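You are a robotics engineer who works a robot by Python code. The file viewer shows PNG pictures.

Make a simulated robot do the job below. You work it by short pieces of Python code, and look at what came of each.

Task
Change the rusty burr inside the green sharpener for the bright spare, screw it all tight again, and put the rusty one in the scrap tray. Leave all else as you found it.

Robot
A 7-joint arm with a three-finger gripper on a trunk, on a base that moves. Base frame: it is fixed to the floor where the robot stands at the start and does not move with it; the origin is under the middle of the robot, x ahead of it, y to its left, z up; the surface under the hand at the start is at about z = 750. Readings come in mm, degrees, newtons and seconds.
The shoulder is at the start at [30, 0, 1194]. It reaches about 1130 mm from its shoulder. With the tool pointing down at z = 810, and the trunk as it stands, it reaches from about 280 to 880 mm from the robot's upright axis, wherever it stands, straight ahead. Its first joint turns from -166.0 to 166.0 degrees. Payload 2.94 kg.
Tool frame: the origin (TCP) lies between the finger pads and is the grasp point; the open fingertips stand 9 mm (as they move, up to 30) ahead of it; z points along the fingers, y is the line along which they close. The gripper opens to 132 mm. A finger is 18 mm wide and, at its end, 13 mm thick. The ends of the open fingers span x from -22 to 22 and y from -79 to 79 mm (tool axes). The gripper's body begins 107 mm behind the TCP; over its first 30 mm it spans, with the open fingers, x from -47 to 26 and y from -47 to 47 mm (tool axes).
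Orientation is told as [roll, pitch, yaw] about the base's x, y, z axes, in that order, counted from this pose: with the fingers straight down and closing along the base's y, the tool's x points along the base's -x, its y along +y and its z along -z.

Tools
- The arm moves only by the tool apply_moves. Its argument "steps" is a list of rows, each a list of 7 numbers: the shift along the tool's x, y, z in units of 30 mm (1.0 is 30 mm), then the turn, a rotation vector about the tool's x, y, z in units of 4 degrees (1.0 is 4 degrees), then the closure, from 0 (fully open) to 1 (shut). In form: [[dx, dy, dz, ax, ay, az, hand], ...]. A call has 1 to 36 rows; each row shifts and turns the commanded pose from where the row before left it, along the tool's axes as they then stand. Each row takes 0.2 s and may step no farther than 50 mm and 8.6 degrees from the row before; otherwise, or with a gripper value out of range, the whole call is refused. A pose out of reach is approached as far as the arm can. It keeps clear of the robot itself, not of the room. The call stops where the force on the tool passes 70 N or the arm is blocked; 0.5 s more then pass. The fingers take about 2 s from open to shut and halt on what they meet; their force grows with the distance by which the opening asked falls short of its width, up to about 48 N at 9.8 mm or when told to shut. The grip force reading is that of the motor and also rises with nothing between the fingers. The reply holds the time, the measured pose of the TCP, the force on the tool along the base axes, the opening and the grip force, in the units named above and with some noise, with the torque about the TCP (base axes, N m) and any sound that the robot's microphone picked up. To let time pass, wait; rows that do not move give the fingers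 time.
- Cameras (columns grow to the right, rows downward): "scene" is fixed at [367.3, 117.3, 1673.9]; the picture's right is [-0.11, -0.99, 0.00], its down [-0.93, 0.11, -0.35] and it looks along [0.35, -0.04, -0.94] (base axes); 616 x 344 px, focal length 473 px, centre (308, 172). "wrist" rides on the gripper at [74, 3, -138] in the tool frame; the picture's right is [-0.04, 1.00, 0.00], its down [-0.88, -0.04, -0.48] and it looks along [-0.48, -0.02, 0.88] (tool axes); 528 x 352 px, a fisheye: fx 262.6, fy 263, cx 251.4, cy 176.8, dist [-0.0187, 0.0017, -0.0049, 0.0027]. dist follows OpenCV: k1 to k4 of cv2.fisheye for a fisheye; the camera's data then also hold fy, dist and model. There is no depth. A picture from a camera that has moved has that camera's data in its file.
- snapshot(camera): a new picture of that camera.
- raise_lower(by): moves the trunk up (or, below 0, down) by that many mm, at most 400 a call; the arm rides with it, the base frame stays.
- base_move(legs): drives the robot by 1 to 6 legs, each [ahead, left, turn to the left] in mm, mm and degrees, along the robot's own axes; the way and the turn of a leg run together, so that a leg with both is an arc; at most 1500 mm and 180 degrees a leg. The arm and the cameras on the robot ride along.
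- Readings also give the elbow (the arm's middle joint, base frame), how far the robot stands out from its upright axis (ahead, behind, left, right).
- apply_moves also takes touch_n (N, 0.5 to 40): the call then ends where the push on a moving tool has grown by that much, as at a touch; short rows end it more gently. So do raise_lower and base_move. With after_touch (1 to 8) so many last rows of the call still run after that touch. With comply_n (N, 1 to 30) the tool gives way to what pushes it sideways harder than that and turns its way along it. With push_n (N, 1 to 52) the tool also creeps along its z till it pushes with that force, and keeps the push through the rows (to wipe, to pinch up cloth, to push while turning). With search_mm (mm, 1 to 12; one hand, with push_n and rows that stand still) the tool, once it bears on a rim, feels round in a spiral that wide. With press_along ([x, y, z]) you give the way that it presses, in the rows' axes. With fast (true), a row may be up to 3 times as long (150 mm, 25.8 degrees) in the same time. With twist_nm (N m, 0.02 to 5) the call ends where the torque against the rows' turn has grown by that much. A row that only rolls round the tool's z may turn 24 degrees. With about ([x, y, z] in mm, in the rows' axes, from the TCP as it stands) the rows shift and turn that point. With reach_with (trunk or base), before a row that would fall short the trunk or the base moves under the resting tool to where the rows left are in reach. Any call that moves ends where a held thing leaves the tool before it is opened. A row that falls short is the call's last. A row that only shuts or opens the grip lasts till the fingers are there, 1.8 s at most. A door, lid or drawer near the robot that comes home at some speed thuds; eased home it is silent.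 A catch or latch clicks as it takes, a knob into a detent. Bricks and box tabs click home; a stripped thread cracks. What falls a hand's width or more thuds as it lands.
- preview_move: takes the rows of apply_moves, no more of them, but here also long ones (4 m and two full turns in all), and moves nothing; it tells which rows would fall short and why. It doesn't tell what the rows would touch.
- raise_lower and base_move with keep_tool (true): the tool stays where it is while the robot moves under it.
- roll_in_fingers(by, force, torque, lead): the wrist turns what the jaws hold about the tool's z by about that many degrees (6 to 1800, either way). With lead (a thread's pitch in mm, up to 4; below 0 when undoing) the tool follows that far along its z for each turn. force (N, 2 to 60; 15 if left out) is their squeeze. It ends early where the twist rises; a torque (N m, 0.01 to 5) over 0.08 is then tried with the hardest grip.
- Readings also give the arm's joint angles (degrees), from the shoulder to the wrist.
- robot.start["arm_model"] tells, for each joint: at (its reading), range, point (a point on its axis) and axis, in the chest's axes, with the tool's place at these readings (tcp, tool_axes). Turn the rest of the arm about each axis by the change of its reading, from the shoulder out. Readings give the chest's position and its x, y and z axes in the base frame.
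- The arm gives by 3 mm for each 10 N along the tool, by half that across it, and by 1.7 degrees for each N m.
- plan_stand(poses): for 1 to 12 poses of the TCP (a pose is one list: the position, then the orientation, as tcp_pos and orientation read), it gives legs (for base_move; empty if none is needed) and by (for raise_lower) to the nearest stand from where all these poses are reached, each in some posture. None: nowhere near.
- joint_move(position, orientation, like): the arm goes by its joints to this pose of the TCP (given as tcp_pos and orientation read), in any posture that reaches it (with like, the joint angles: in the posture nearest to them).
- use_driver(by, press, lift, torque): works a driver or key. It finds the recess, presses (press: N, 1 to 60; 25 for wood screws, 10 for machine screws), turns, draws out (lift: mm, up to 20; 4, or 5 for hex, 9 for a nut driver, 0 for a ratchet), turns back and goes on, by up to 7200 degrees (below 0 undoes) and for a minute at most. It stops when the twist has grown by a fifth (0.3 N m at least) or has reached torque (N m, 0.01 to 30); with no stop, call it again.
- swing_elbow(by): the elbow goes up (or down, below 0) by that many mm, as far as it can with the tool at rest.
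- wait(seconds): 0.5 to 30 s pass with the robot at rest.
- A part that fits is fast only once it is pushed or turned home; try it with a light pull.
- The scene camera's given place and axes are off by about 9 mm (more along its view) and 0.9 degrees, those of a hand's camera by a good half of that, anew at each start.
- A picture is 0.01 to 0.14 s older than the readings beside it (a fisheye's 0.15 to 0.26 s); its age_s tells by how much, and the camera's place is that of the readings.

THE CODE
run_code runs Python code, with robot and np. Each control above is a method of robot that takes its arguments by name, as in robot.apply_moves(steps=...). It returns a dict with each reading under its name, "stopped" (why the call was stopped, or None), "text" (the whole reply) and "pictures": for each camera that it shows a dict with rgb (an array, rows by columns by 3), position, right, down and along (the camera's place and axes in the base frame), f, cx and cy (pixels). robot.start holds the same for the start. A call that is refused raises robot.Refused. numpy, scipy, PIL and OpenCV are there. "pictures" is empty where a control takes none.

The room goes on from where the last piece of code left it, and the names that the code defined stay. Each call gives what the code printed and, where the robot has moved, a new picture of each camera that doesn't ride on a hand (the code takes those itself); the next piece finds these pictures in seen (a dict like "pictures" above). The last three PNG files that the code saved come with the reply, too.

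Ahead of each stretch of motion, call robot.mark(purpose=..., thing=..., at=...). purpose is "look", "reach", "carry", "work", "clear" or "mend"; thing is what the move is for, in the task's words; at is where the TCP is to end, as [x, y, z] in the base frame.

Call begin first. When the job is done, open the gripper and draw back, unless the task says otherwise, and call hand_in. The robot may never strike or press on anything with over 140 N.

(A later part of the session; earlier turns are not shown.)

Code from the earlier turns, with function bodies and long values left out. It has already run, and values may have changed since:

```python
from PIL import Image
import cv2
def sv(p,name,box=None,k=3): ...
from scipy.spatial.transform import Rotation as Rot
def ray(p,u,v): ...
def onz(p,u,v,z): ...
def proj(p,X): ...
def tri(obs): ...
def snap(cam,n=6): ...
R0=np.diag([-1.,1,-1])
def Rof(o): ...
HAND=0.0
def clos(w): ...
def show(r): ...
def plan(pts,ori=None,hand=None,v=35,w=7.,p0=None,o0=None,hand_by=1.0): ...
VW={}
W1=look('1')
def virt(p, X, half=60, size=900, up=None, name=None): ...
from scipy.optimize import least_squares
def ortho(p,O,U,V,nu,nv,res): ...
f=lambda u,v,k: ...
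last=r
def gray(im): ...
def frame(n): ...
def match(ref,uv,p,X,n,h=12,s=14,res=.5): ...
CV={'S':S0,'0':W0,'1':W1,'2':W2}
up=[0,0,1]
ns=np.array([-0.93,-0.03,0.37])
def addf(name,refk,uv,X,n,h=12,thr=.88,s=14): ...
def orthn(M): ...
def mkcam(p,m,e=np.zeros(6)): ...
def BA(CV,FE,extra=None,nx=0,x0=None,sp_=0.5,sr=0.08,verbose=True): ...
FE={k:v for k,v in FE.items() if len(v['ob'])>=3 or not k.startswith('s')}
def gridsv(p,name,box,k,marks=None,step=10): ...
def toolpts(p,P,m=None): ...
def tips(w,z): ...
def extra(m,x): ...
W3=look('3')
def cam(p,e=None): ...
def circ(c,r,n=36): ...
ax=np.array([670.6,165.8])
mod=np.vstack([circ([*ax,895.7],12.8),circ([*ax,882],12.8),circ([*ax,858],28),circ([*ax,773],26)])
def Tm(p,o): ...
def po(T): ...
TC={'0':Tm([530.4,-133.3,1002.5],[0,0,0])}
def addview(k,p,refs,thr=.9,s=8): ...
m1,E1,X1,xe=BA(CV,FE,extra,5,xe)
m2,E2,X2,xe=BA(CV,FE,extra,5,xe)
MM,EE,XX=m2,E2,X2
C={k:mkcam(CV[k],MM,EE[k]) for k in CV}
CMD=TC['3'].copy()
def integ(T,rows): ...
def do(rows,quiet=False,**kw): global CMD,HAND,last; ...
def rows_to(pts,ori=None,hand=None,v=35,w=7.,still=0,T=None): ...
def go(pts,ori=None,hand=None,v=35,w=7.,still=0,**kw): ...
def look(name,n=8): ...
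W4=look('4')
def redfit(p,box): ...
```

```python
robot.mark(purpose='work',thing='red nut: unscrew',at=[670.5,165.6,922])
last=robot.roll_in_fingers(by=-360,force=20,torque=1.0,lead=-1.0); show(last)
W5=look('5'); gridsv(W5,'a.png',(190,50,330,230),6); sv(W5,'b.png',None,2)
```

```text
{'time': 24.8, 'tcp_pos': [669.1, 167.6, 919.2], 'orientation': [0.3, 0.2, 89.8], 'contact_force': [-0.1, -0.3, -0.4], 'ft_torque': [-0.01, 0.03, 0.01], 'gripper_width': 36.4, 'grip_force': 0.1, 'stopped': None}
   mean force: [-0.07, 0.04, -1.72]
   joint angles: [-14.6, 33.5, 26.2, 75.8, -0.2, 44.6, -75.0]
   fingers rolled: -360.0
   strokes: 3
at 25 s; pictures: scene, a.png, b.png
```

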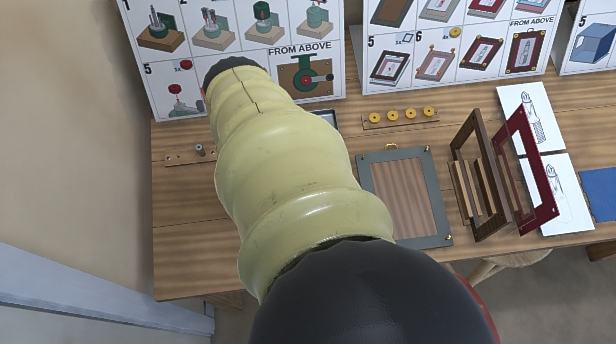

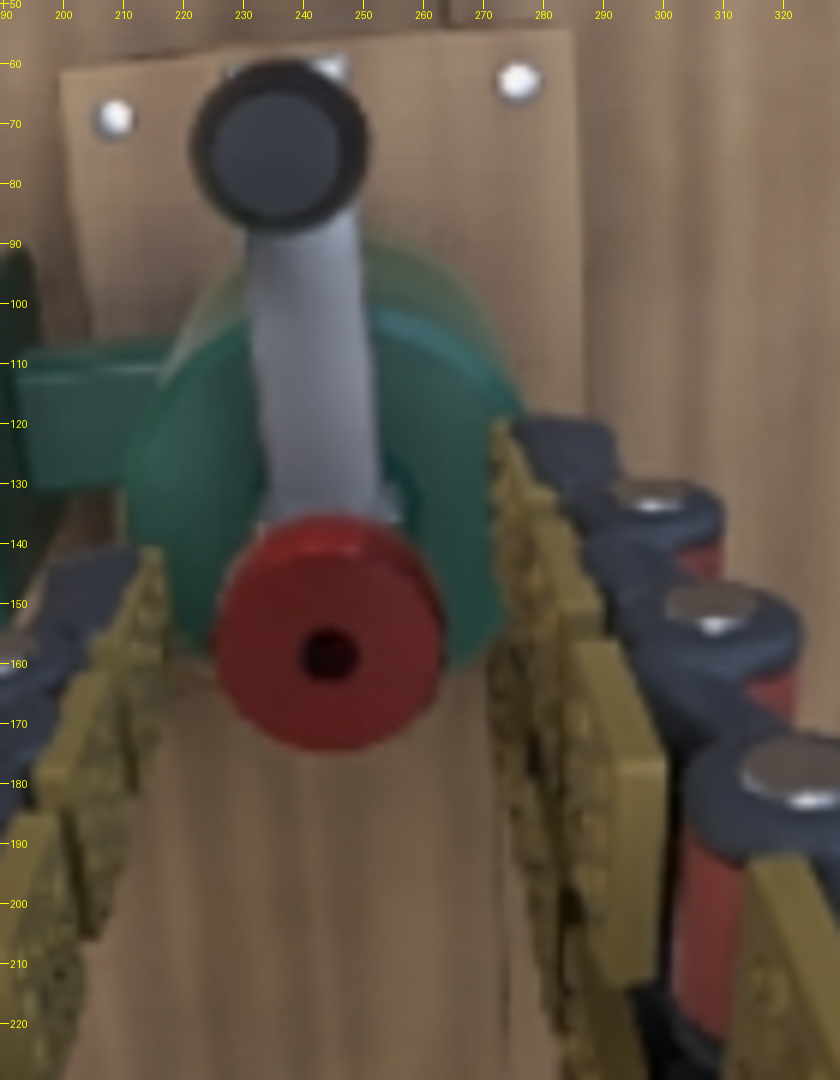

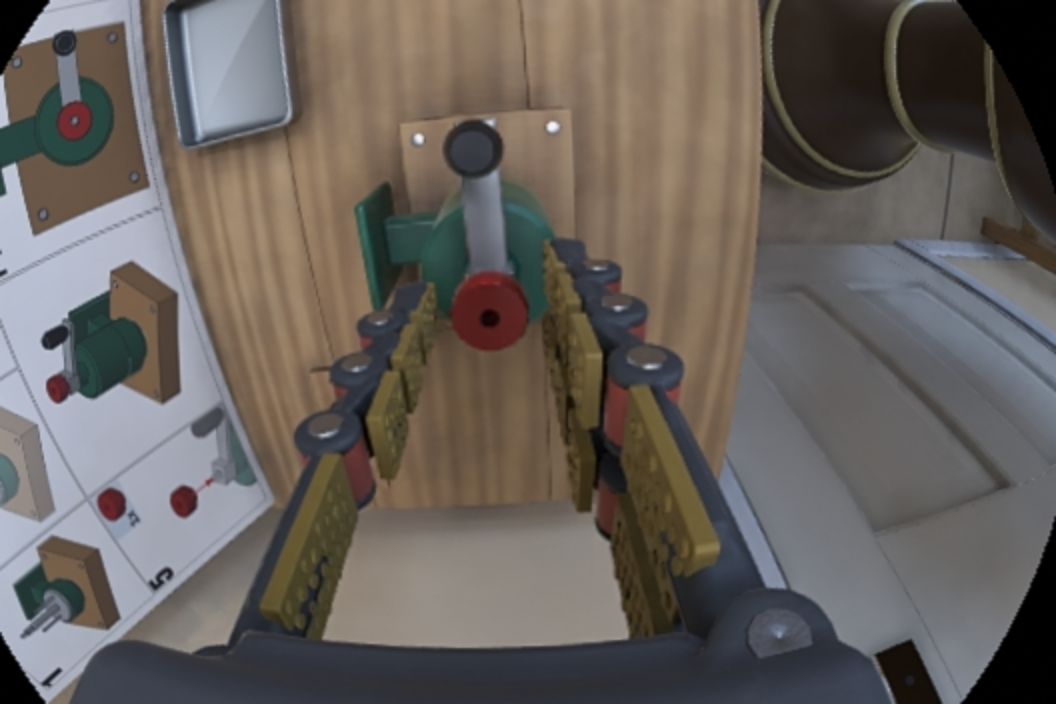

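```python
W5['tcp'],W5['ori']=np.array(last['tcp_pos']),np.array(last['orientation']); W5['sig']=3.
CV['4']=W4;CV['5']=W5
def BA(CV,FE,extra=None,nx=0,x0=None,sp_=0.4,sr=0.07):
    ks=list(CV); names=[n for n in FE]
    X0=np.array([FE[n]['X'] for n in names])
    idx={k:[i for i,n in enumerate(names) if k in FE[n]['ob']] for k in ks}
    uv={k:np.array([FE[names[i]]['ob'][k] for i in idx[k]]) for k in ks}
    nc=6+6*len(ks)
    def res(x):
        m=x[:6]; X=x[nc+nx:].reshape(-1,3); out=[]
        for j,k in enumerate(ks):
            e=x[6+6*j:12+6*j]
            if idx[k]:
                r=(proj(mkcam(CV[k],m,e),X[idx[k]])-uv[k])/0.2
                n2=(r**2).sum(1,keepdims=True); out.append((r*np.sqrt(np.log1p(n2/4+1e-12)*4/(n2+4e-12))).ravel())
        for j,k in enumerate(ks):
            e=x[6+6*j:12+6*j]
            out.append(e/(np.array([sp_]*3+[sr]*3)*CV[k].get('sig',1) if 'tcp' in CV[k] else np.array([7,7,9,.6,.6,.6])))
        out.append(m/np.array([3.5,3.5,4,.4,.4,.4])); out.append(((X-X0)/100).ravel())
        if extra: out.append(extra(m,x[nc:nc+nx]))
        return np.concatenate(out)
    x=np.r_[np.zeros(nc),x0,X0.ravel()]; x[:6]=MM
    for j,k in enumerate(ks):
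        if k in EE: x[6+6*j:12+6*j]=EE[k]
    s=least_squares(res,x,max_nfev=40); x=s.x
    sd=np.sqrt(np.diag(np.linalg.inv(s.jac.T@s.jac)))
    E={k:x[6+6*j:12+6*j] for j,k in enumerate(ks)}; X=x[nc+nx:].reshape(-1,3)
    print('mount',x[:6],'sd',sd[:6],'cost',s.cost)
    for k in ks:
        if idx[k]:
            r=proj(mkcam(CV[k],x[:6],E[k]),X[idx[k]])-uv[k]; print(k,E[k],len(r),'med',np.median(np.linalg.norm(r,axis=1)).round(2),CV[k].get('tcp',0)+E[k][:3])
    return x[:6],E,dict(zip(names,X)),x[nc:nc+nx]
print(addview('4',W4,'321'),addview('5',W5,'321S'))
FE['nut']['ob']['4']=np.array([245.0,158.9])
def montage(items,name,h=8,k=14):
    rows=[]
    for its in items:
        ims=[]
        for p,uv in its:
            u,v=uv; M=np.array([[1/k,0,u-h],[0,1/k,v-h]],float)
            im=cv2.warpAffine(p['rgb'],M,(2*h*k+1,2*h*k+1),flags=cv2.INTER_CUBIC|cv2.WARP_INVERSE_MAP)
            im=np.clip(255*(im/255.)**.7,0,255).astype(np.uint8)
            im[h*k,::k//2]=(0,255,255); im[::k//2,h*k]=(0,255,255); ims.append(im)
        rows.append(np.hstack(ims))
    Image.fromarray(np.vstack(rows)).save(name)
SC={'A':[634.6,215.5,773],'B':[704.6,217,773],'C':[636.8,114.5,773],'D':[706.8,116,773]}
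C['4']=cam(W4);C['5']=cam(W5)
montage([[(CV[k],proj(C[k],X)[0]) for k in 'S12345'] for X in SC.values()],'a.png')
for n,X in SC.items(): print(n,[proj(C[k],X)[0].round(1).tolist() for k in 'S12345'])
```

```text
57 49
A [[242.0, 216.7], [334.8, 44.4], [224.5, 64.2], [211.5, 65.0], [209.8, 67.1], [278.3, 148.7]]
B [[239.4, 183.7], [364.0, 82.3], [282.1, 60.5], [274.9, 60.2], [277.1, 61.9], [218.4, 153.0]]
C [[292.6, 210.5], [281.3, 90.7], [232.0, 140.5], [221.0, 148.0], [220.2, 154.6], [274.1, 60.6]]
D [[288.6, 177.8], [313.2, 125.8], [284.7, 137.1], [278.4, 144.2], [280.6, 150.6], [207.5, 66.2]]
at 25 s; pictures: a.png
```

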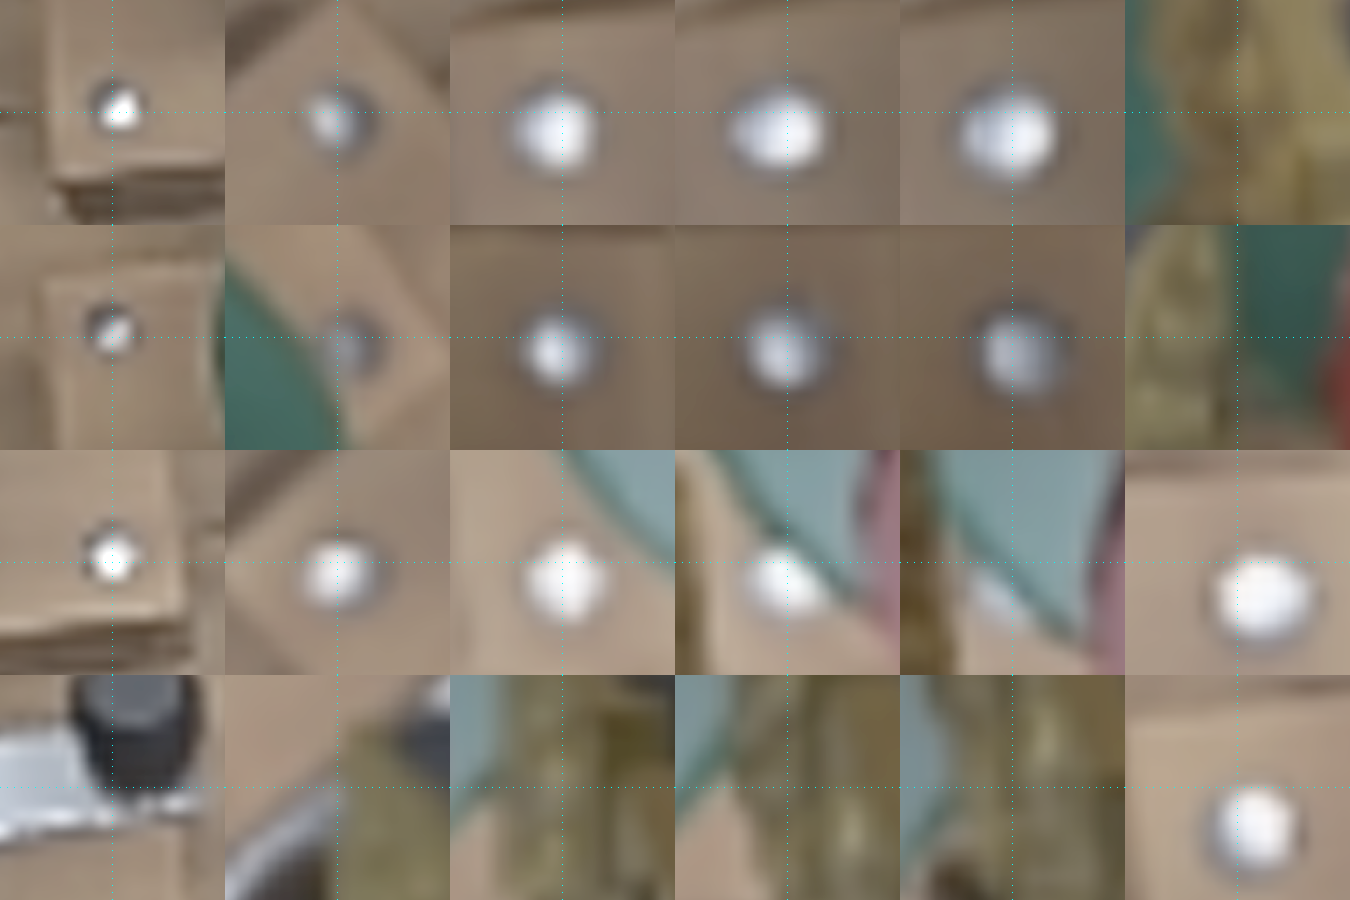

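```python
def blob(p,uv,r=5.):
    im=p['rgb'].astype(float); ch=im[...,0]-im[...,2]; uv=np.array(uv,float)
    vv,uu=np.mgrid[:im.shape[0],:im.shape[1]]
    for i in range(8):
        d=np.hypot(uu-uv[0],vv-uv[1]); bg=np.median(ch[(d>r)&(d<r+1.5)]); lo=np.percentile(ch[d<r],12)
        w=np.clip((bg-ch)/(bg-lo+1e-6)*1.6-.3,0,1)*(d<r)
        if w.sum()<1: return None
        uv=np.array([(w*uu).sum(),(w*vv).sum()])/w.sum()
    return uv
for n,ks in dict(A='S1234',B='S234',C='S125',D='5').items():
    ob={k:blob(CV[k],proj(C[k],SC[n])[0]+(0 if k=='S' else np.array([0,1.])),3.2 if k=='S' else 4 if k=='1' else 5.) for k in ks}
    if len(ob)>1: FE[n]=dict(ob=ob,X=np.array(SC[n],float))
    else: obD=ob
for n in ['cA','cC','f5','f4','f1']: FE.pop(n,None)
MM,EE,XX,xe=BA(CV,FE,extra,5,xe)
for n in FE: FE[n]['X']=XX[n]
C={k:mkcam(CV[k],MM,EE[k]) for k in CV}
XX['D']=onz(C['5'],*obD['5'],XX['C'][2])
print(xe,{n:XX[n] for n in ['A','B','C','D','nut']},(XX['A']+XX['D'])/2,(XX['B']+XX['C'])/2)
for z in (896,897,898,899,900): print(onz(C['5'],244.2,158.5,z))
print('knob',tri([(C['2'],263.2,194.7),(C['3'],249.8,213.5),(C['5'],235.6,74.9)]))
```

```text
mount [-2.44  4.48  3.64 -0.08 -0.56  0.33] sd [0.38 0.27 0.89 0.06 0.07 0.09] cost 97.77943457303171
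S [-1.04 -4.05  6.57 -0.1  -0.6   0.45] 103 med 0.09 [-1.04 -4.05  6.57]
0 [ 0.04 -0.13 -0.11  0.01  0.   -0.06] 42 med 0.09 [ 530.44 -133.43 1002.39]
1 [ 0.19  0.58 -0.21  0.02  0.05 -0.08] 97 med 0.06 [610.56  75.44 997.93]
2 [-0.41 -0.11  0.3   0.03 -0.05 -0.02] 82 med 0.06 [659.45 167.14 964.52]
3 [ 0.39 -0.31  0.03 -0.03  0.02  0.07] 65 med 0.04 [671.11 164.83 934.37]
4 [-0.34  0.3  -0.1  -0.06  0.01  0.08] 58 med 0.06 [670.16 165.9  916.2 ]
5 [ 1.28 -2.85  0.67  0.08 -0.18 -0.04] 49 med 0.05 [670.38 164.75 919.87]
[ 8.55 13.11  8.59 29.78  1.04] {'A': array([634.25, 214.65, 777.75]), 'B': array([704.3 , 216.66, 777.88]), 'C': array([637.69, 114.57, 776.15]), 'D': array([707.76, 116.73, 776.15]), 'nut': array([670.63, 165.69, 897.28])} [671.   165.69 776.95] [671.   165.62 777.01]
[670.61 166.98 896.  ]
[670.56 166.52 897.  ]
[670.51 166.06 898.  ]
[670.46 165.6  899.  ]
[670.41 165.13 900.  ]
knob (array([671.98, 110.87, 902.35]), [0.18479367098805002, 0.05580195156085232, 0.1319701461395836])
at 25 s; pictures: none, as the robot has not moved
```

```python
last=robot.roll_in_fingers(by=-1800,force=15,lead=-1.5); show(last)
CMD=Tm(last['tcp_pos'],last['orientation'])
W6=look('6'); gridsv(W6,'a.png',(190,50,330,230),6); sv(W6,'b.png',None,2)
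```

```text
{'time': 74.6, 'tcp_pos': [669.8, 167.0, 927.8], 'orientation': [0.4, -0.2, 160.7], 'contact_force': [-0.3, 0.2, -0.5], 'ft_torque': [0.02, 0.03, 0.0], 'gripper_width': 24.6, 'grip_force': 47.6, 'stopped': 'it has come off its thread and is still held'}
   joint angles: [-14.7, 31.6, 28.5, 74.1, -0.3, 45.8, -146.0]
   fingers rolled: -1150.0
   strokes: 7
   stopped: it has come off its thread and is still held
at 75 s; pictures: scene, a.png, b.png
```

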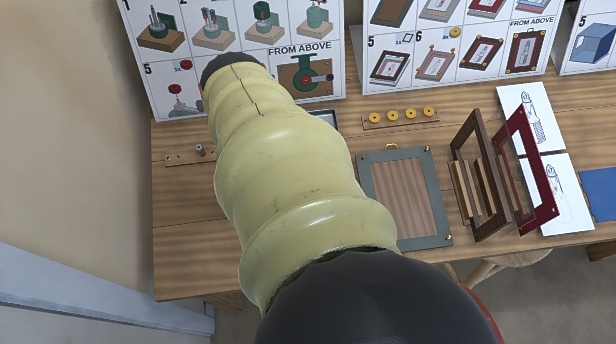

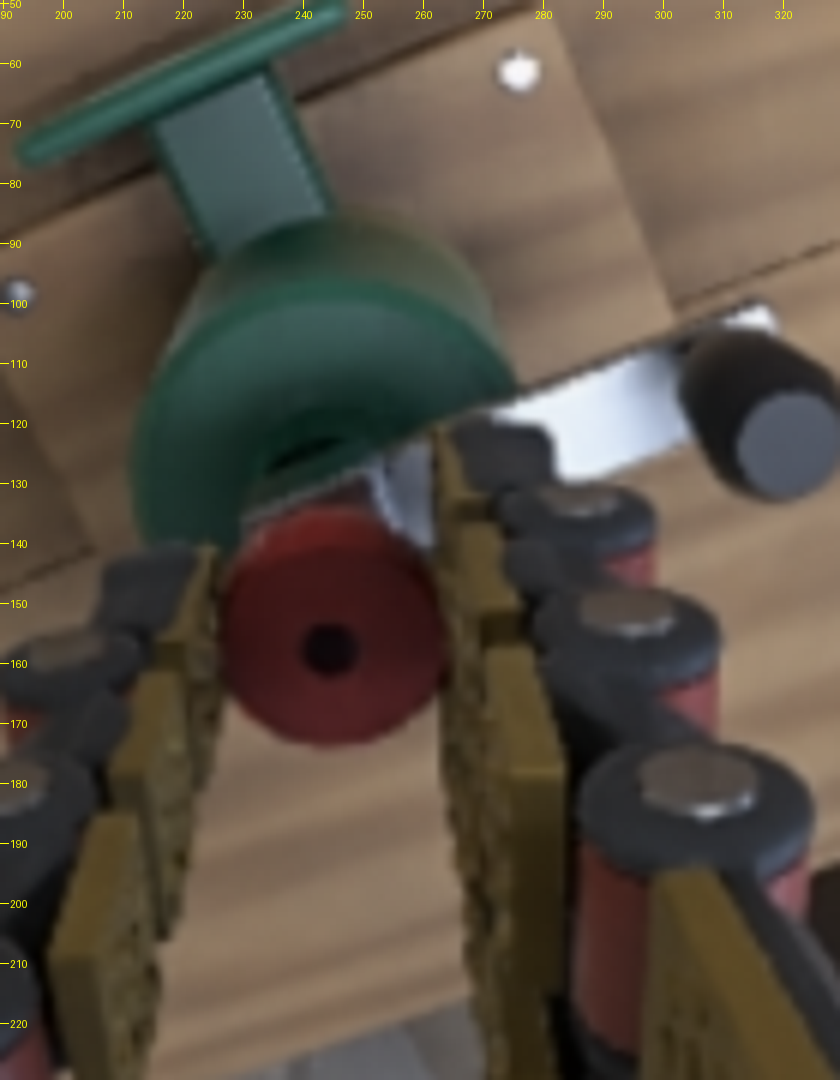

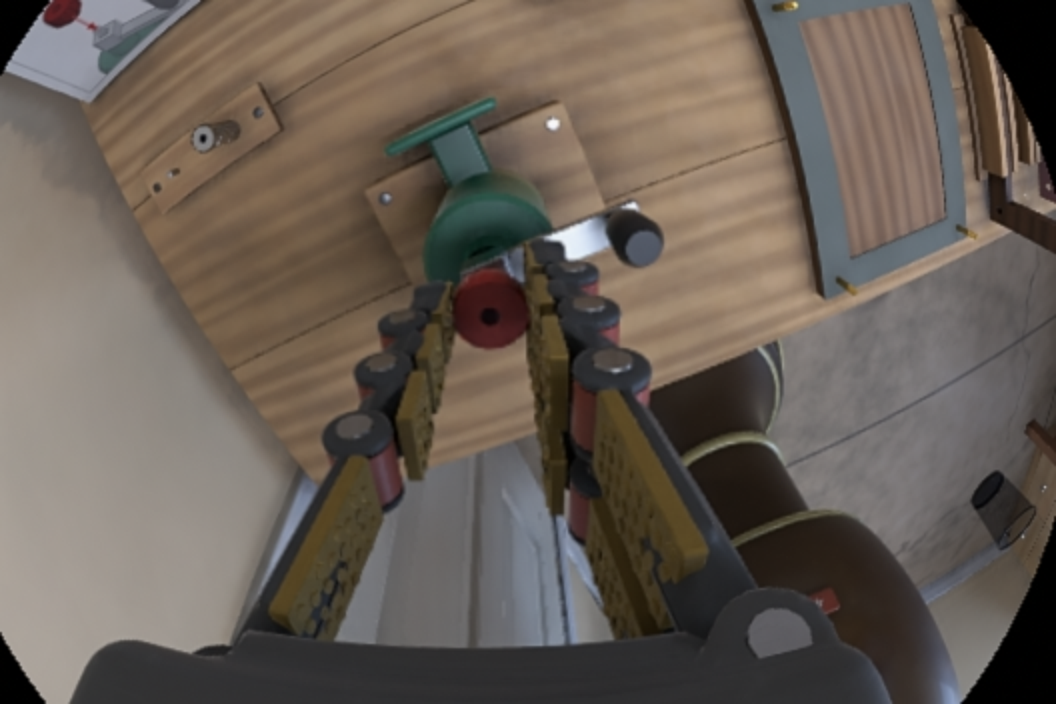

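```python
W6['sig']=3.; CV['6']=W6
print(addview('6',W6,'1S0',thr=.85))
c6=cam(W6)
FE['B']['ob']['6']=blob(W6,(192.5,98)); FE['D']=dict(ob={'5':obD['5'],'6':blob(W6,(275.8,61.3))},X=XX['D'])
FE['spare']=dict(ob={'6':np.array([202/2-.5,138.5/2-.5]),'1':np.array(f(1076,247,2.5)),'2':np.array(f(880.5,7.5,2.5)),'S':np.array([150+341/7-.5,100+329/7-.5])},X=np.array([785,293,797.]))
MM,EE,XX,xe=BA(CV,FE,extra,5,xe)
for n in FE: FE[n]['X']=XX[n]
C={k:mkcam(CV[k],MM,EE[k]) for k in CV}
print({n:XX[n] for n in ['A','B','C','D','nut','spare','rs','rc','f3']})
def intool(p,u,v,z):
    c=cam(p);o,d=ray(c,u,v);R=Rof(p['ori']);o=R.T@(o-p['tcp']);d=R.T@d;return o+d*(z-o[2])/d[2]
print('nut in tool',intool(W6,244.3,157.7,20),intool(W6,244.3,157.7,22))
# table height by matching ortho pictures
for z in np.arange(744,760,2.):
    sc_=[]
    for a,b,O,nu,nv in (('1','6',[760,385],130,120),('5','6',[760,95],60,70),('2','1',[600,200],110,80),('5','4',[600,250],170,70)):
        g=[gray(ortho(C[k],[*O,z],[0,-1,0],[-1,0,0],nu,nv,1)) for k in (a,b)]
        g=[cv2.GaussianBlur(x,(0,0),1.2)-cv2.GaussianBlur(x,(0,0),5) for x in g]
        sc_.append(np.corrcoef(g[0].ravel(),g[1].ravel())[0,1])
    print(z,np.round(sc_,3).tolist())
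```

```text
3
mount [-2.41  4.59  3.5  -0.05 -0.54  0.34] sd [0.37 0.26 0.88 0.06 0.06 0.09] cost 107.32217454115377
S [-0.81 -3.92  7.   -0.1  -0.58  0.44] 104 med 0.09 [-0.81 -3.92  7.  ]
0 [ 0.02 -0.12 -0.11  0.03  0.01 -0.06] 42 med 0.09 [ 530.42 -133.42 1002.39]
1 [ 0.26  0.61 -0.2   0.03  0.06 -0.09] 98 med 0.06 [610.63  75.47 997.94]
2 [-0.42 -0.07  0.3   0.02 -0.04 -0.02] 83 med 0.06 [659.45 167.17 964.53]
3 [ 0.37 -0.3  -0.01 -0.05  0.03  0.08] 65 med 0.04 [671.09 164.85 934.34]
4 [-0.37  0.32 -0.14 -0.07  0.01  0.08] 58 med 0.06 [670.13 165.92 916.16]
5 [ 1.31 -2.61  0.57  0.08 -0.14 -0.06] 50 med 0.06 [670.41 164.99 919.77]
6 [ 0.02 -1.27  0.79  0.06 -0.25  0.05] 6 med 0.1 [669.82 165.73 928.59]
{'A': array([634.17, 214.77, 777.8 ]), 'B': array([704.32, 216.77, 777.54]), 'C': array([637.61, 114.67, 776.19]), 'D': array([707.2 , 116.63, 779.  ]), 'nut': array([670.63, 165.78, 897.36]), 'spare': array([787.97, 294.69, 792.46]), 'rs': array([789.3 , 272.94, 754.8 ]), 'rc': array([770.44, 266.44, 754.36]), 'f3': array([ 726.29, -159.4 ,  763.26])}
nut in tool [ 0.11  0.05 20.  ] [-0.81 -0.05 22.  ]
744.0 [0.464, 0.934, 0.318, 0.466]
746.0 [0.571, 0.926, 0.336, 0.473]
748.0 [0.589, 0.825, 0.345, 0.476]
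750.0 [0.512, 0.684, 0.342, 0.477]
752.0 [0.371, 0.538, 0.327, 0.47]
754.0 [0.193, 0.4, 0.303, 0.462]
756.0 [0.016, 0.306, 0.268, 0.453]
758.0 [-0.134, 0.23, 0.226, 0.442]
at 75 s; pictures: none, as the robot has not moved
```

```python
CMD=Tm([669.8,165.7,928.6],[0.4,-0.35,160.75]); HAND=1.0
robot.mark(purpose='carry',thing='red nut: set aside on the bench',at=[580,70,779])
go([[669.8,165.7,960],[590,80,935],[580,70,860],[580,70,788]],[0,0,90],v=28)
W7=look('7')
def down(mm,step=1.0,hand=None,**kw):
    n=int(round(abs(mm)/step)); return do([[0,0,mm/n/30,0,0,0,HAND if hand is None else hand]]*n,**kw)
down(14,1.0,touch_n=3)
W8=look('8'); gridsv(W8,'a.png',(190,90,330,210),6); sv(W8,'b.png',None,2)
```

```text
{'time': 77.4, 'tcp_pos': [579.1, 72.2, 787.0], 'orientation': [0.0, 0.3, 90.3], 'contact_force': [-0.8, 0.0, 0.7], 'ft_torque': [0.01, -0.03, 0.04], 'gripper_width': 24.6, 'grip_force': 48.5, 'stopped': None}
   joint angles: [-7.5, 30.8, 40.5, 84.2, -0.5, 24.1, -82.3]
   joints allow a turn about the tool's z of: [250.0, -90.0]
   read-cmd [-0.9  2.2 -1. ]
{'time': 79.1, 'tcp_pos': [580.6, 72.3, 785.2], 'orientation': [0.0, 0.3, 90.5], 'contact_force': [0.0, 0.1, 0.5], 'ft_torque': [0.06, -0.01, 0.0], 'gripper_width': 24.6, 'grip_force': 47.7, 'stopped': "stopped in row 6: the force on the tool changed by as much as was asked; the commanded pose now lies on the row's line, as far along as the tool got"}
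   joint angles: [-7.4, 31.2, 40.5, 84.0, -0.5, 24.0, -82.5]
   joints allow a turn about the tool's z of: [250.0, -90.0]
   stopped in row 6: the force on the tool changed by as much as was asked; the commanded pose now lies on the row's line, as far along as the tool got
  !! CMD reset to reading; was (array([580.,  70., 774.]), array([ 0.,  0., 90.]))
at 79 s; pictures: scene, a.png, b.png
```

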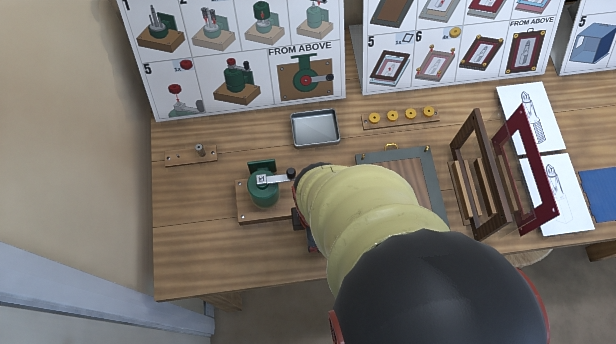

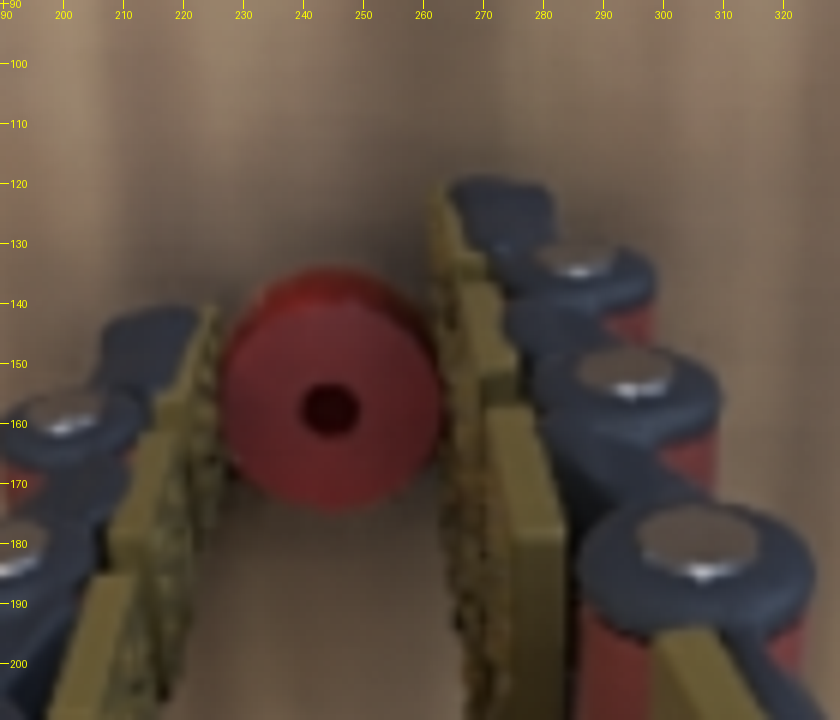

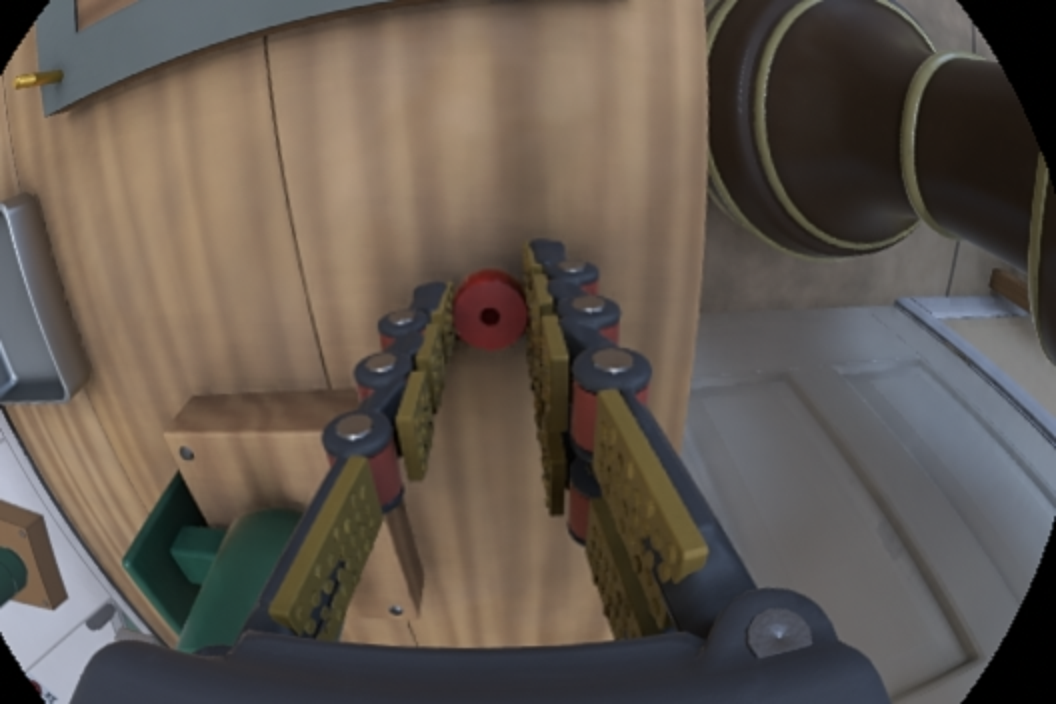

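```python
print('nut in tool',intool(W7,244.3,157.7,20))
def localize(p,obs,sig=(1.5,.25),verbose=True):
    X=np.array([o[0] for o in obs]);uv=np.array([o[1] for o in obs])
    def res(e):
        r=(proj(mkcam(p,MM,e),X)-uv)/0.25
        n2=(r**2).sum(1,keepdims=True)
        return np.r_[(r*np.sqrt(np.log1p(n2/4+1e-12)*4/(n2+4e-12))).ravel(),e[:3]/sig[0],e[3:]/sig[1]]
    e0=least_squares(lambda e:np.r_[((proj(mkcam(p,MM,e),X)-uv)/0.25).ravel(),e[:3]/sig[0],e[3:]/sig[1]],np.zeros(6),loss='soft_l1').x
    s=least_squares(res,e0); e=s.x; sd=np.sqrt(np.diag(np.linalg.inv(s.jac.T@s.jac)))
    T=np.eye(4);T[:3,:3]=Rot.from_rotvec(np.radians(e[3:])).as_matrix()@Rof(p['ori']);T[:3,3]=p['tcp']+e[:3]
    r=np.linalg.norm(proj(mkcam(p,MM,e),X)-uv,axis=1)
    if verbose: print('  loc',*po(T),'sd',sd,'n',len(X),'med',np.median(r).round(2),'last',r[-4:])
    return T
def autoobs(p,screws='ABCD',thr=.9):
    c=cam(p);obs=[]
    order=sorted([k for k in C],key=lambda k:np.linalg.norm(C[k]['position']-c['position']))
    for name,v in FE.items():
        X=XX[name];uv=proj(c,X)[0]
        if name in ('nut','A','B','C','D','spare') or not(8<uv[0]<520 and 8<uv[1]<320): continue
        for rk in order:
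            if rk in v['ob']:
                sh=name.startswith('s')
                q,cc=match(C[rk],v['ob'][rk],c,X,ns if sh else up,16 if sh else 7,8)
                if q is not None and cc>thr: obs.append((X,q))
                break
    for n in screws:
        uv=proj(c,XX[n])[0]; r=5*320/np.linalg.norm(XX[n]-c['position']); q=blob(p,uv,r)
        if q is not None and np.linalg.norm(q-uv)<6: obs.append((XX[n],q))
    return obs
def loc(p,screws='',**kw):
    T=localize(p,autoobs(p,screws),**kw); p['tcp'],p['ori']=po(T); return T
T7=loc(W7,'AD');T8=loc(W8,'AD')
for z in np.arange(744,758,1.5):
    sc_=[]
    for a,b,O,nu,nv in ((cam(W8),C['1'],[700,60],70,90),(cam(W8),C['5'],[740,90],60,110),(cam(W8),C['6'],[740,50],60,90)):
        g=[gray(ortho(k,[*O,z],[0,-1,0],[-1,0,0],nu,nv,1)) for k in (a,b)]
        g=[cv2.GaussianBlur(x,(0,0),1.2)-cv2.GaussianBlur(x,(0,0),5) for x in g]
        sc_.append(np.corrcoef(g[0].ravel(),g[1].ravel())[0,1])
    print(z,np.round(sc_,3).tolist())
S3=snap('scene',12); CS=lambda s: mkcam(s,MM,EE['S'])
gridsv(S3,'a.png',(230,150,310,220),12); gridsv(W7,'b.png',(190,90,330,210),6);
```

```text
nut in tool [ 0.11  0.05 20.  ]
  loc [580.09  70.45 787.54] [-0.09  0.33 90.27] sd [0.35 0.46 0.56 0.15 0.09 0.06] n 11 med 0.24 last [0.13 0.19 0.37 0.31]
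  loc [580.61  69.78 784.63] [-0.19  0.35 90.44] sd [0.33 0.44 0.52 0.14 0.09 0.06] n 11 med 0.3 last [0.2  0.12 0.27 0.15]
744.0 [0.728, 0.07, 0.056]
745.5 [0.808, 0.14, 0.443]
747.0 [0.866, 0.191, 0.815]
748.5 [0.895, 0.211, 0.965]
750.0 [0.899, 0.197, 0.765]
751.5 [0.874, 0.15, 0.412]
753.0 [0.821, 0.089, 0.032]
754.5 [0.737, 0.025, -0.302]
756.0 [0.634, -0.03, -0.535]
757.5 [0.521, -0.069, -0.63]
at 79 s; pictures: a.png, b.png
```

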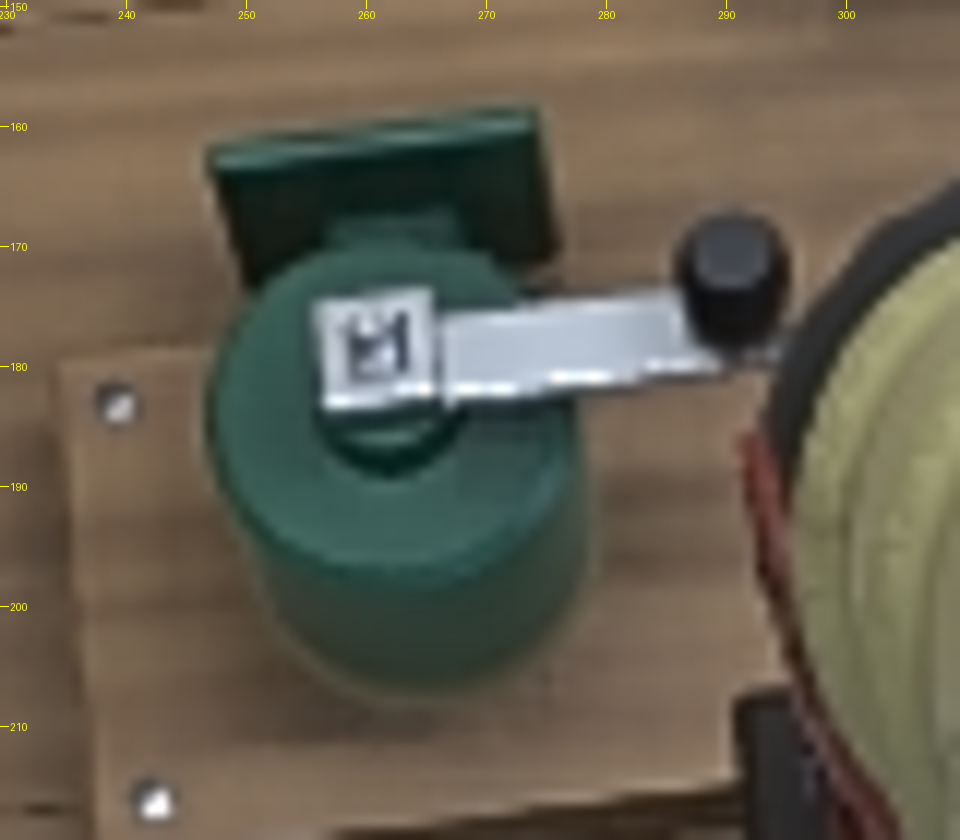

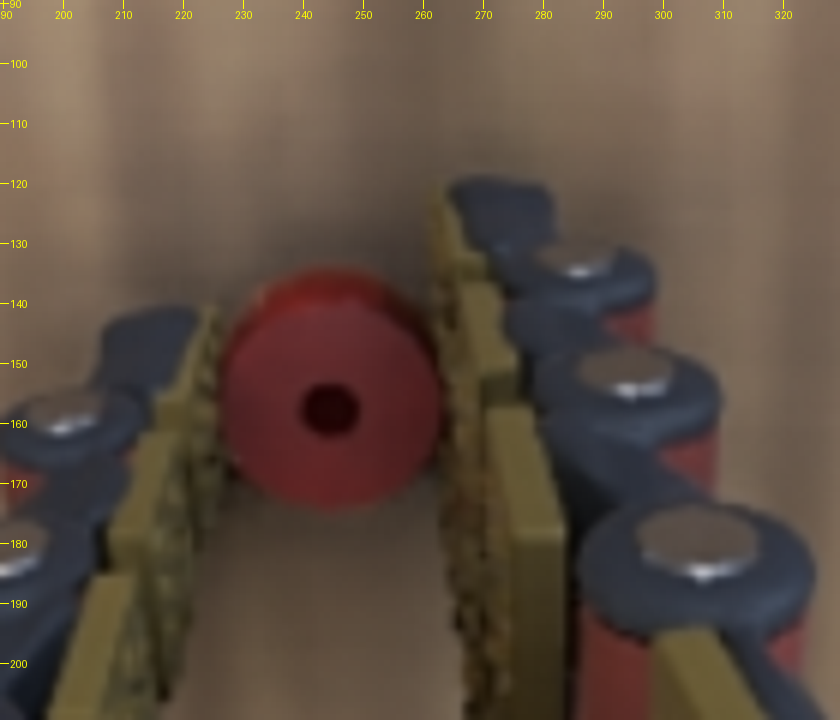

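```python
CMD=T8.copy(); NUTPOSE=T8.copy()
for z in (878,882,886): print(onz(CS(S3),261,178.6,z))
robot.mark(purpose='clear',thing='red nut',at=[580.6,69.8,830])
do([[0,0,0,0,0,0,clos(38)]])
W9=look('9')
robot.mark(purpose='reach',thing='crank of the green sharpener',at=[670.7,165.7,901])
go([[580.6,69.8,900],[610,100,955],[670.7,165.7,955],[670.7,165.7,925]],[0,0,91.6],v=28,still=1)
W10=look('10'); T=loc(W10,'CD'); gridsv(W10,'a.png',(190,40,330,200),7); gridsv(W9,'b.png',(190,90,330,210),6);
```

```text
[671.36 165.78 878.  ]
[669.84 165.52 882.  ]
[668.32 165.26 886.  ]
{'time': 79.8, 'tcp_pos': [581.7, 70.7, 784.4], 'orientation': [0.1, 0.3, 90.5], 'contact_force': [0.7, 1.0, -0.2], 'ft_torque': [0.0, -0.01, 0.0], 'gripper_width': 38.7, 'grip_force': 0.0, 'stopped': None}
   mean force: [0.0, -0.12, 0.52]
   joint angles: [-7.4, 31.4, 40.4, 83.8, -0.6, 24.1, -82.4]
   joints allow a turn about the tool's z of: [250.0, -90.0]
   read-cmd [ 1.09  0.92 -0.23]
{'time': 83.1, 'tcp_pos': [671.2, 166.9, 924.1], 'orientation': [0.2, -0.2, 91.3], 'contact_force': [0.4, -0.5, 0.4], 'ft_torque': [0.03, 0.0, -0.02], 'gripper_width': 38.7, 'grip_force': 0.1, 'stopped': None}
   joint angles: [-14.4, 31.8, 28.8, 73.9, 0.4, 45.3, -77.2]
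   joints allow a turn about the tool's z of: [250.0, -90.0]
   read-cmd [ 0.5  1.2 -0.9]
  loc [671.51 165.23 925.41] [-0.1  -0.4  91.35] sd [0.27 0.27 0.56 0.06 0.12 0.05] n 50 med 0.09 last [0.45 0.11 0.74 0.04]
at 83 s; pictures: scene, a.png, b.png
```

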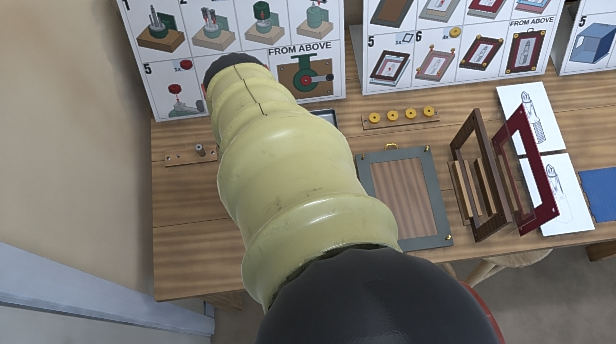

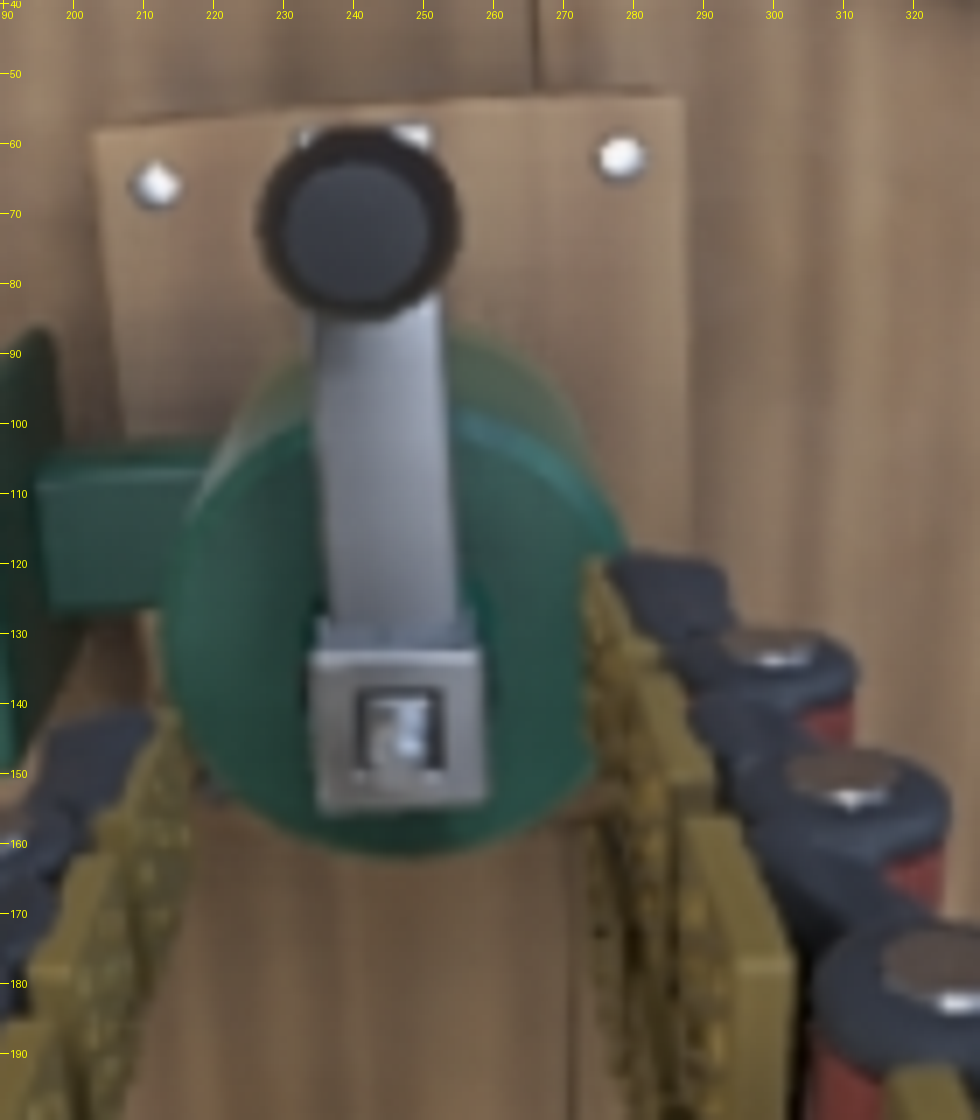

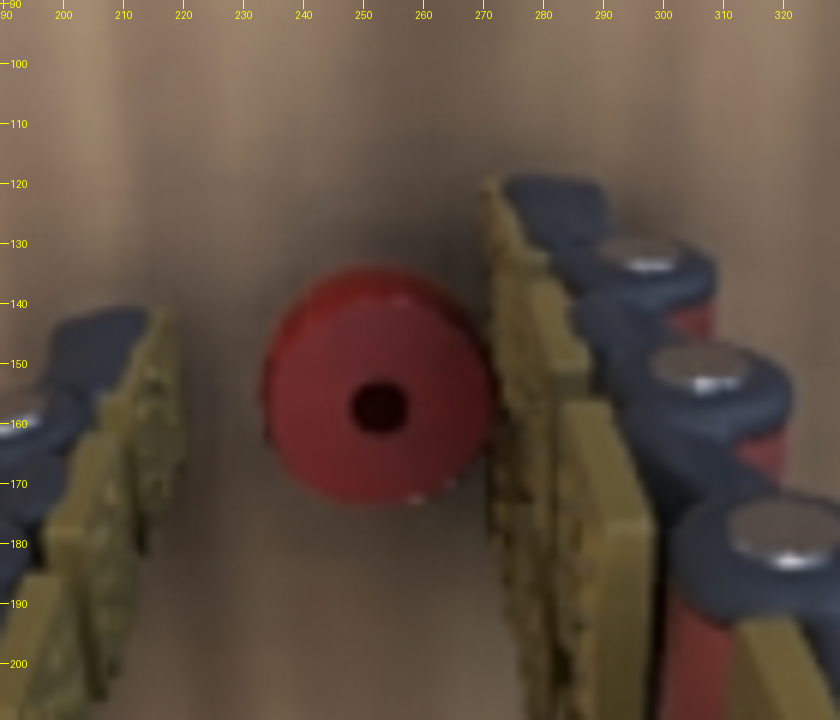

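```python
sv(W10,'a.png',None,2.5); print(proj(cam(W10),[577,70,762]))
gridsv(W10,'b.png',(295,10,375,75),12)
print('hub top',tri([(cam(W10),246.5,143.8),(CS(S3),260.9,178.6)]))
for z in (880,882,884): print([onz(cam(W10),u,v,z) for u,v in [(246.5,143.8),(233.6,132.6),(258.4,132.3),(259.2,154.8),(235,155.8)]])
gridsv(W6,'c.png',(215,90,335,165),10);
```

```text
[[329.89  25.55]]
hub top (array([670.49, 165.8 , 880.3 ]), [0.01607243143347928, 0.01607243143327039])
[array([670.49, 165.91, 880.  ]), array([679.54, 156.83, 880.  ]), array([661.58, 157.12, 880.  ]), array([661.26, 175.07, 880.  ]), array([679.49, 175.4 , 880.  ])]
[array([670.43, 165.09, 882.  ]), array([679.38, 156.12, 882.  ]), array([661.62, 156.41, 882.  ]), array([661.3 , 174.16, 882.  ]), array([679.33, 174.48, 882.  ])]
[array([670.37, 164.28, 884.  ]), array([679.22, 155.41, 884.  ]), array([661.66, 155.69, 884.  ]), array([661.34, 173.24, 884.  ]), array([679.17, 173.56, 884.  ])]
at 83 s; pictures: a.png, b.png, c.png
```

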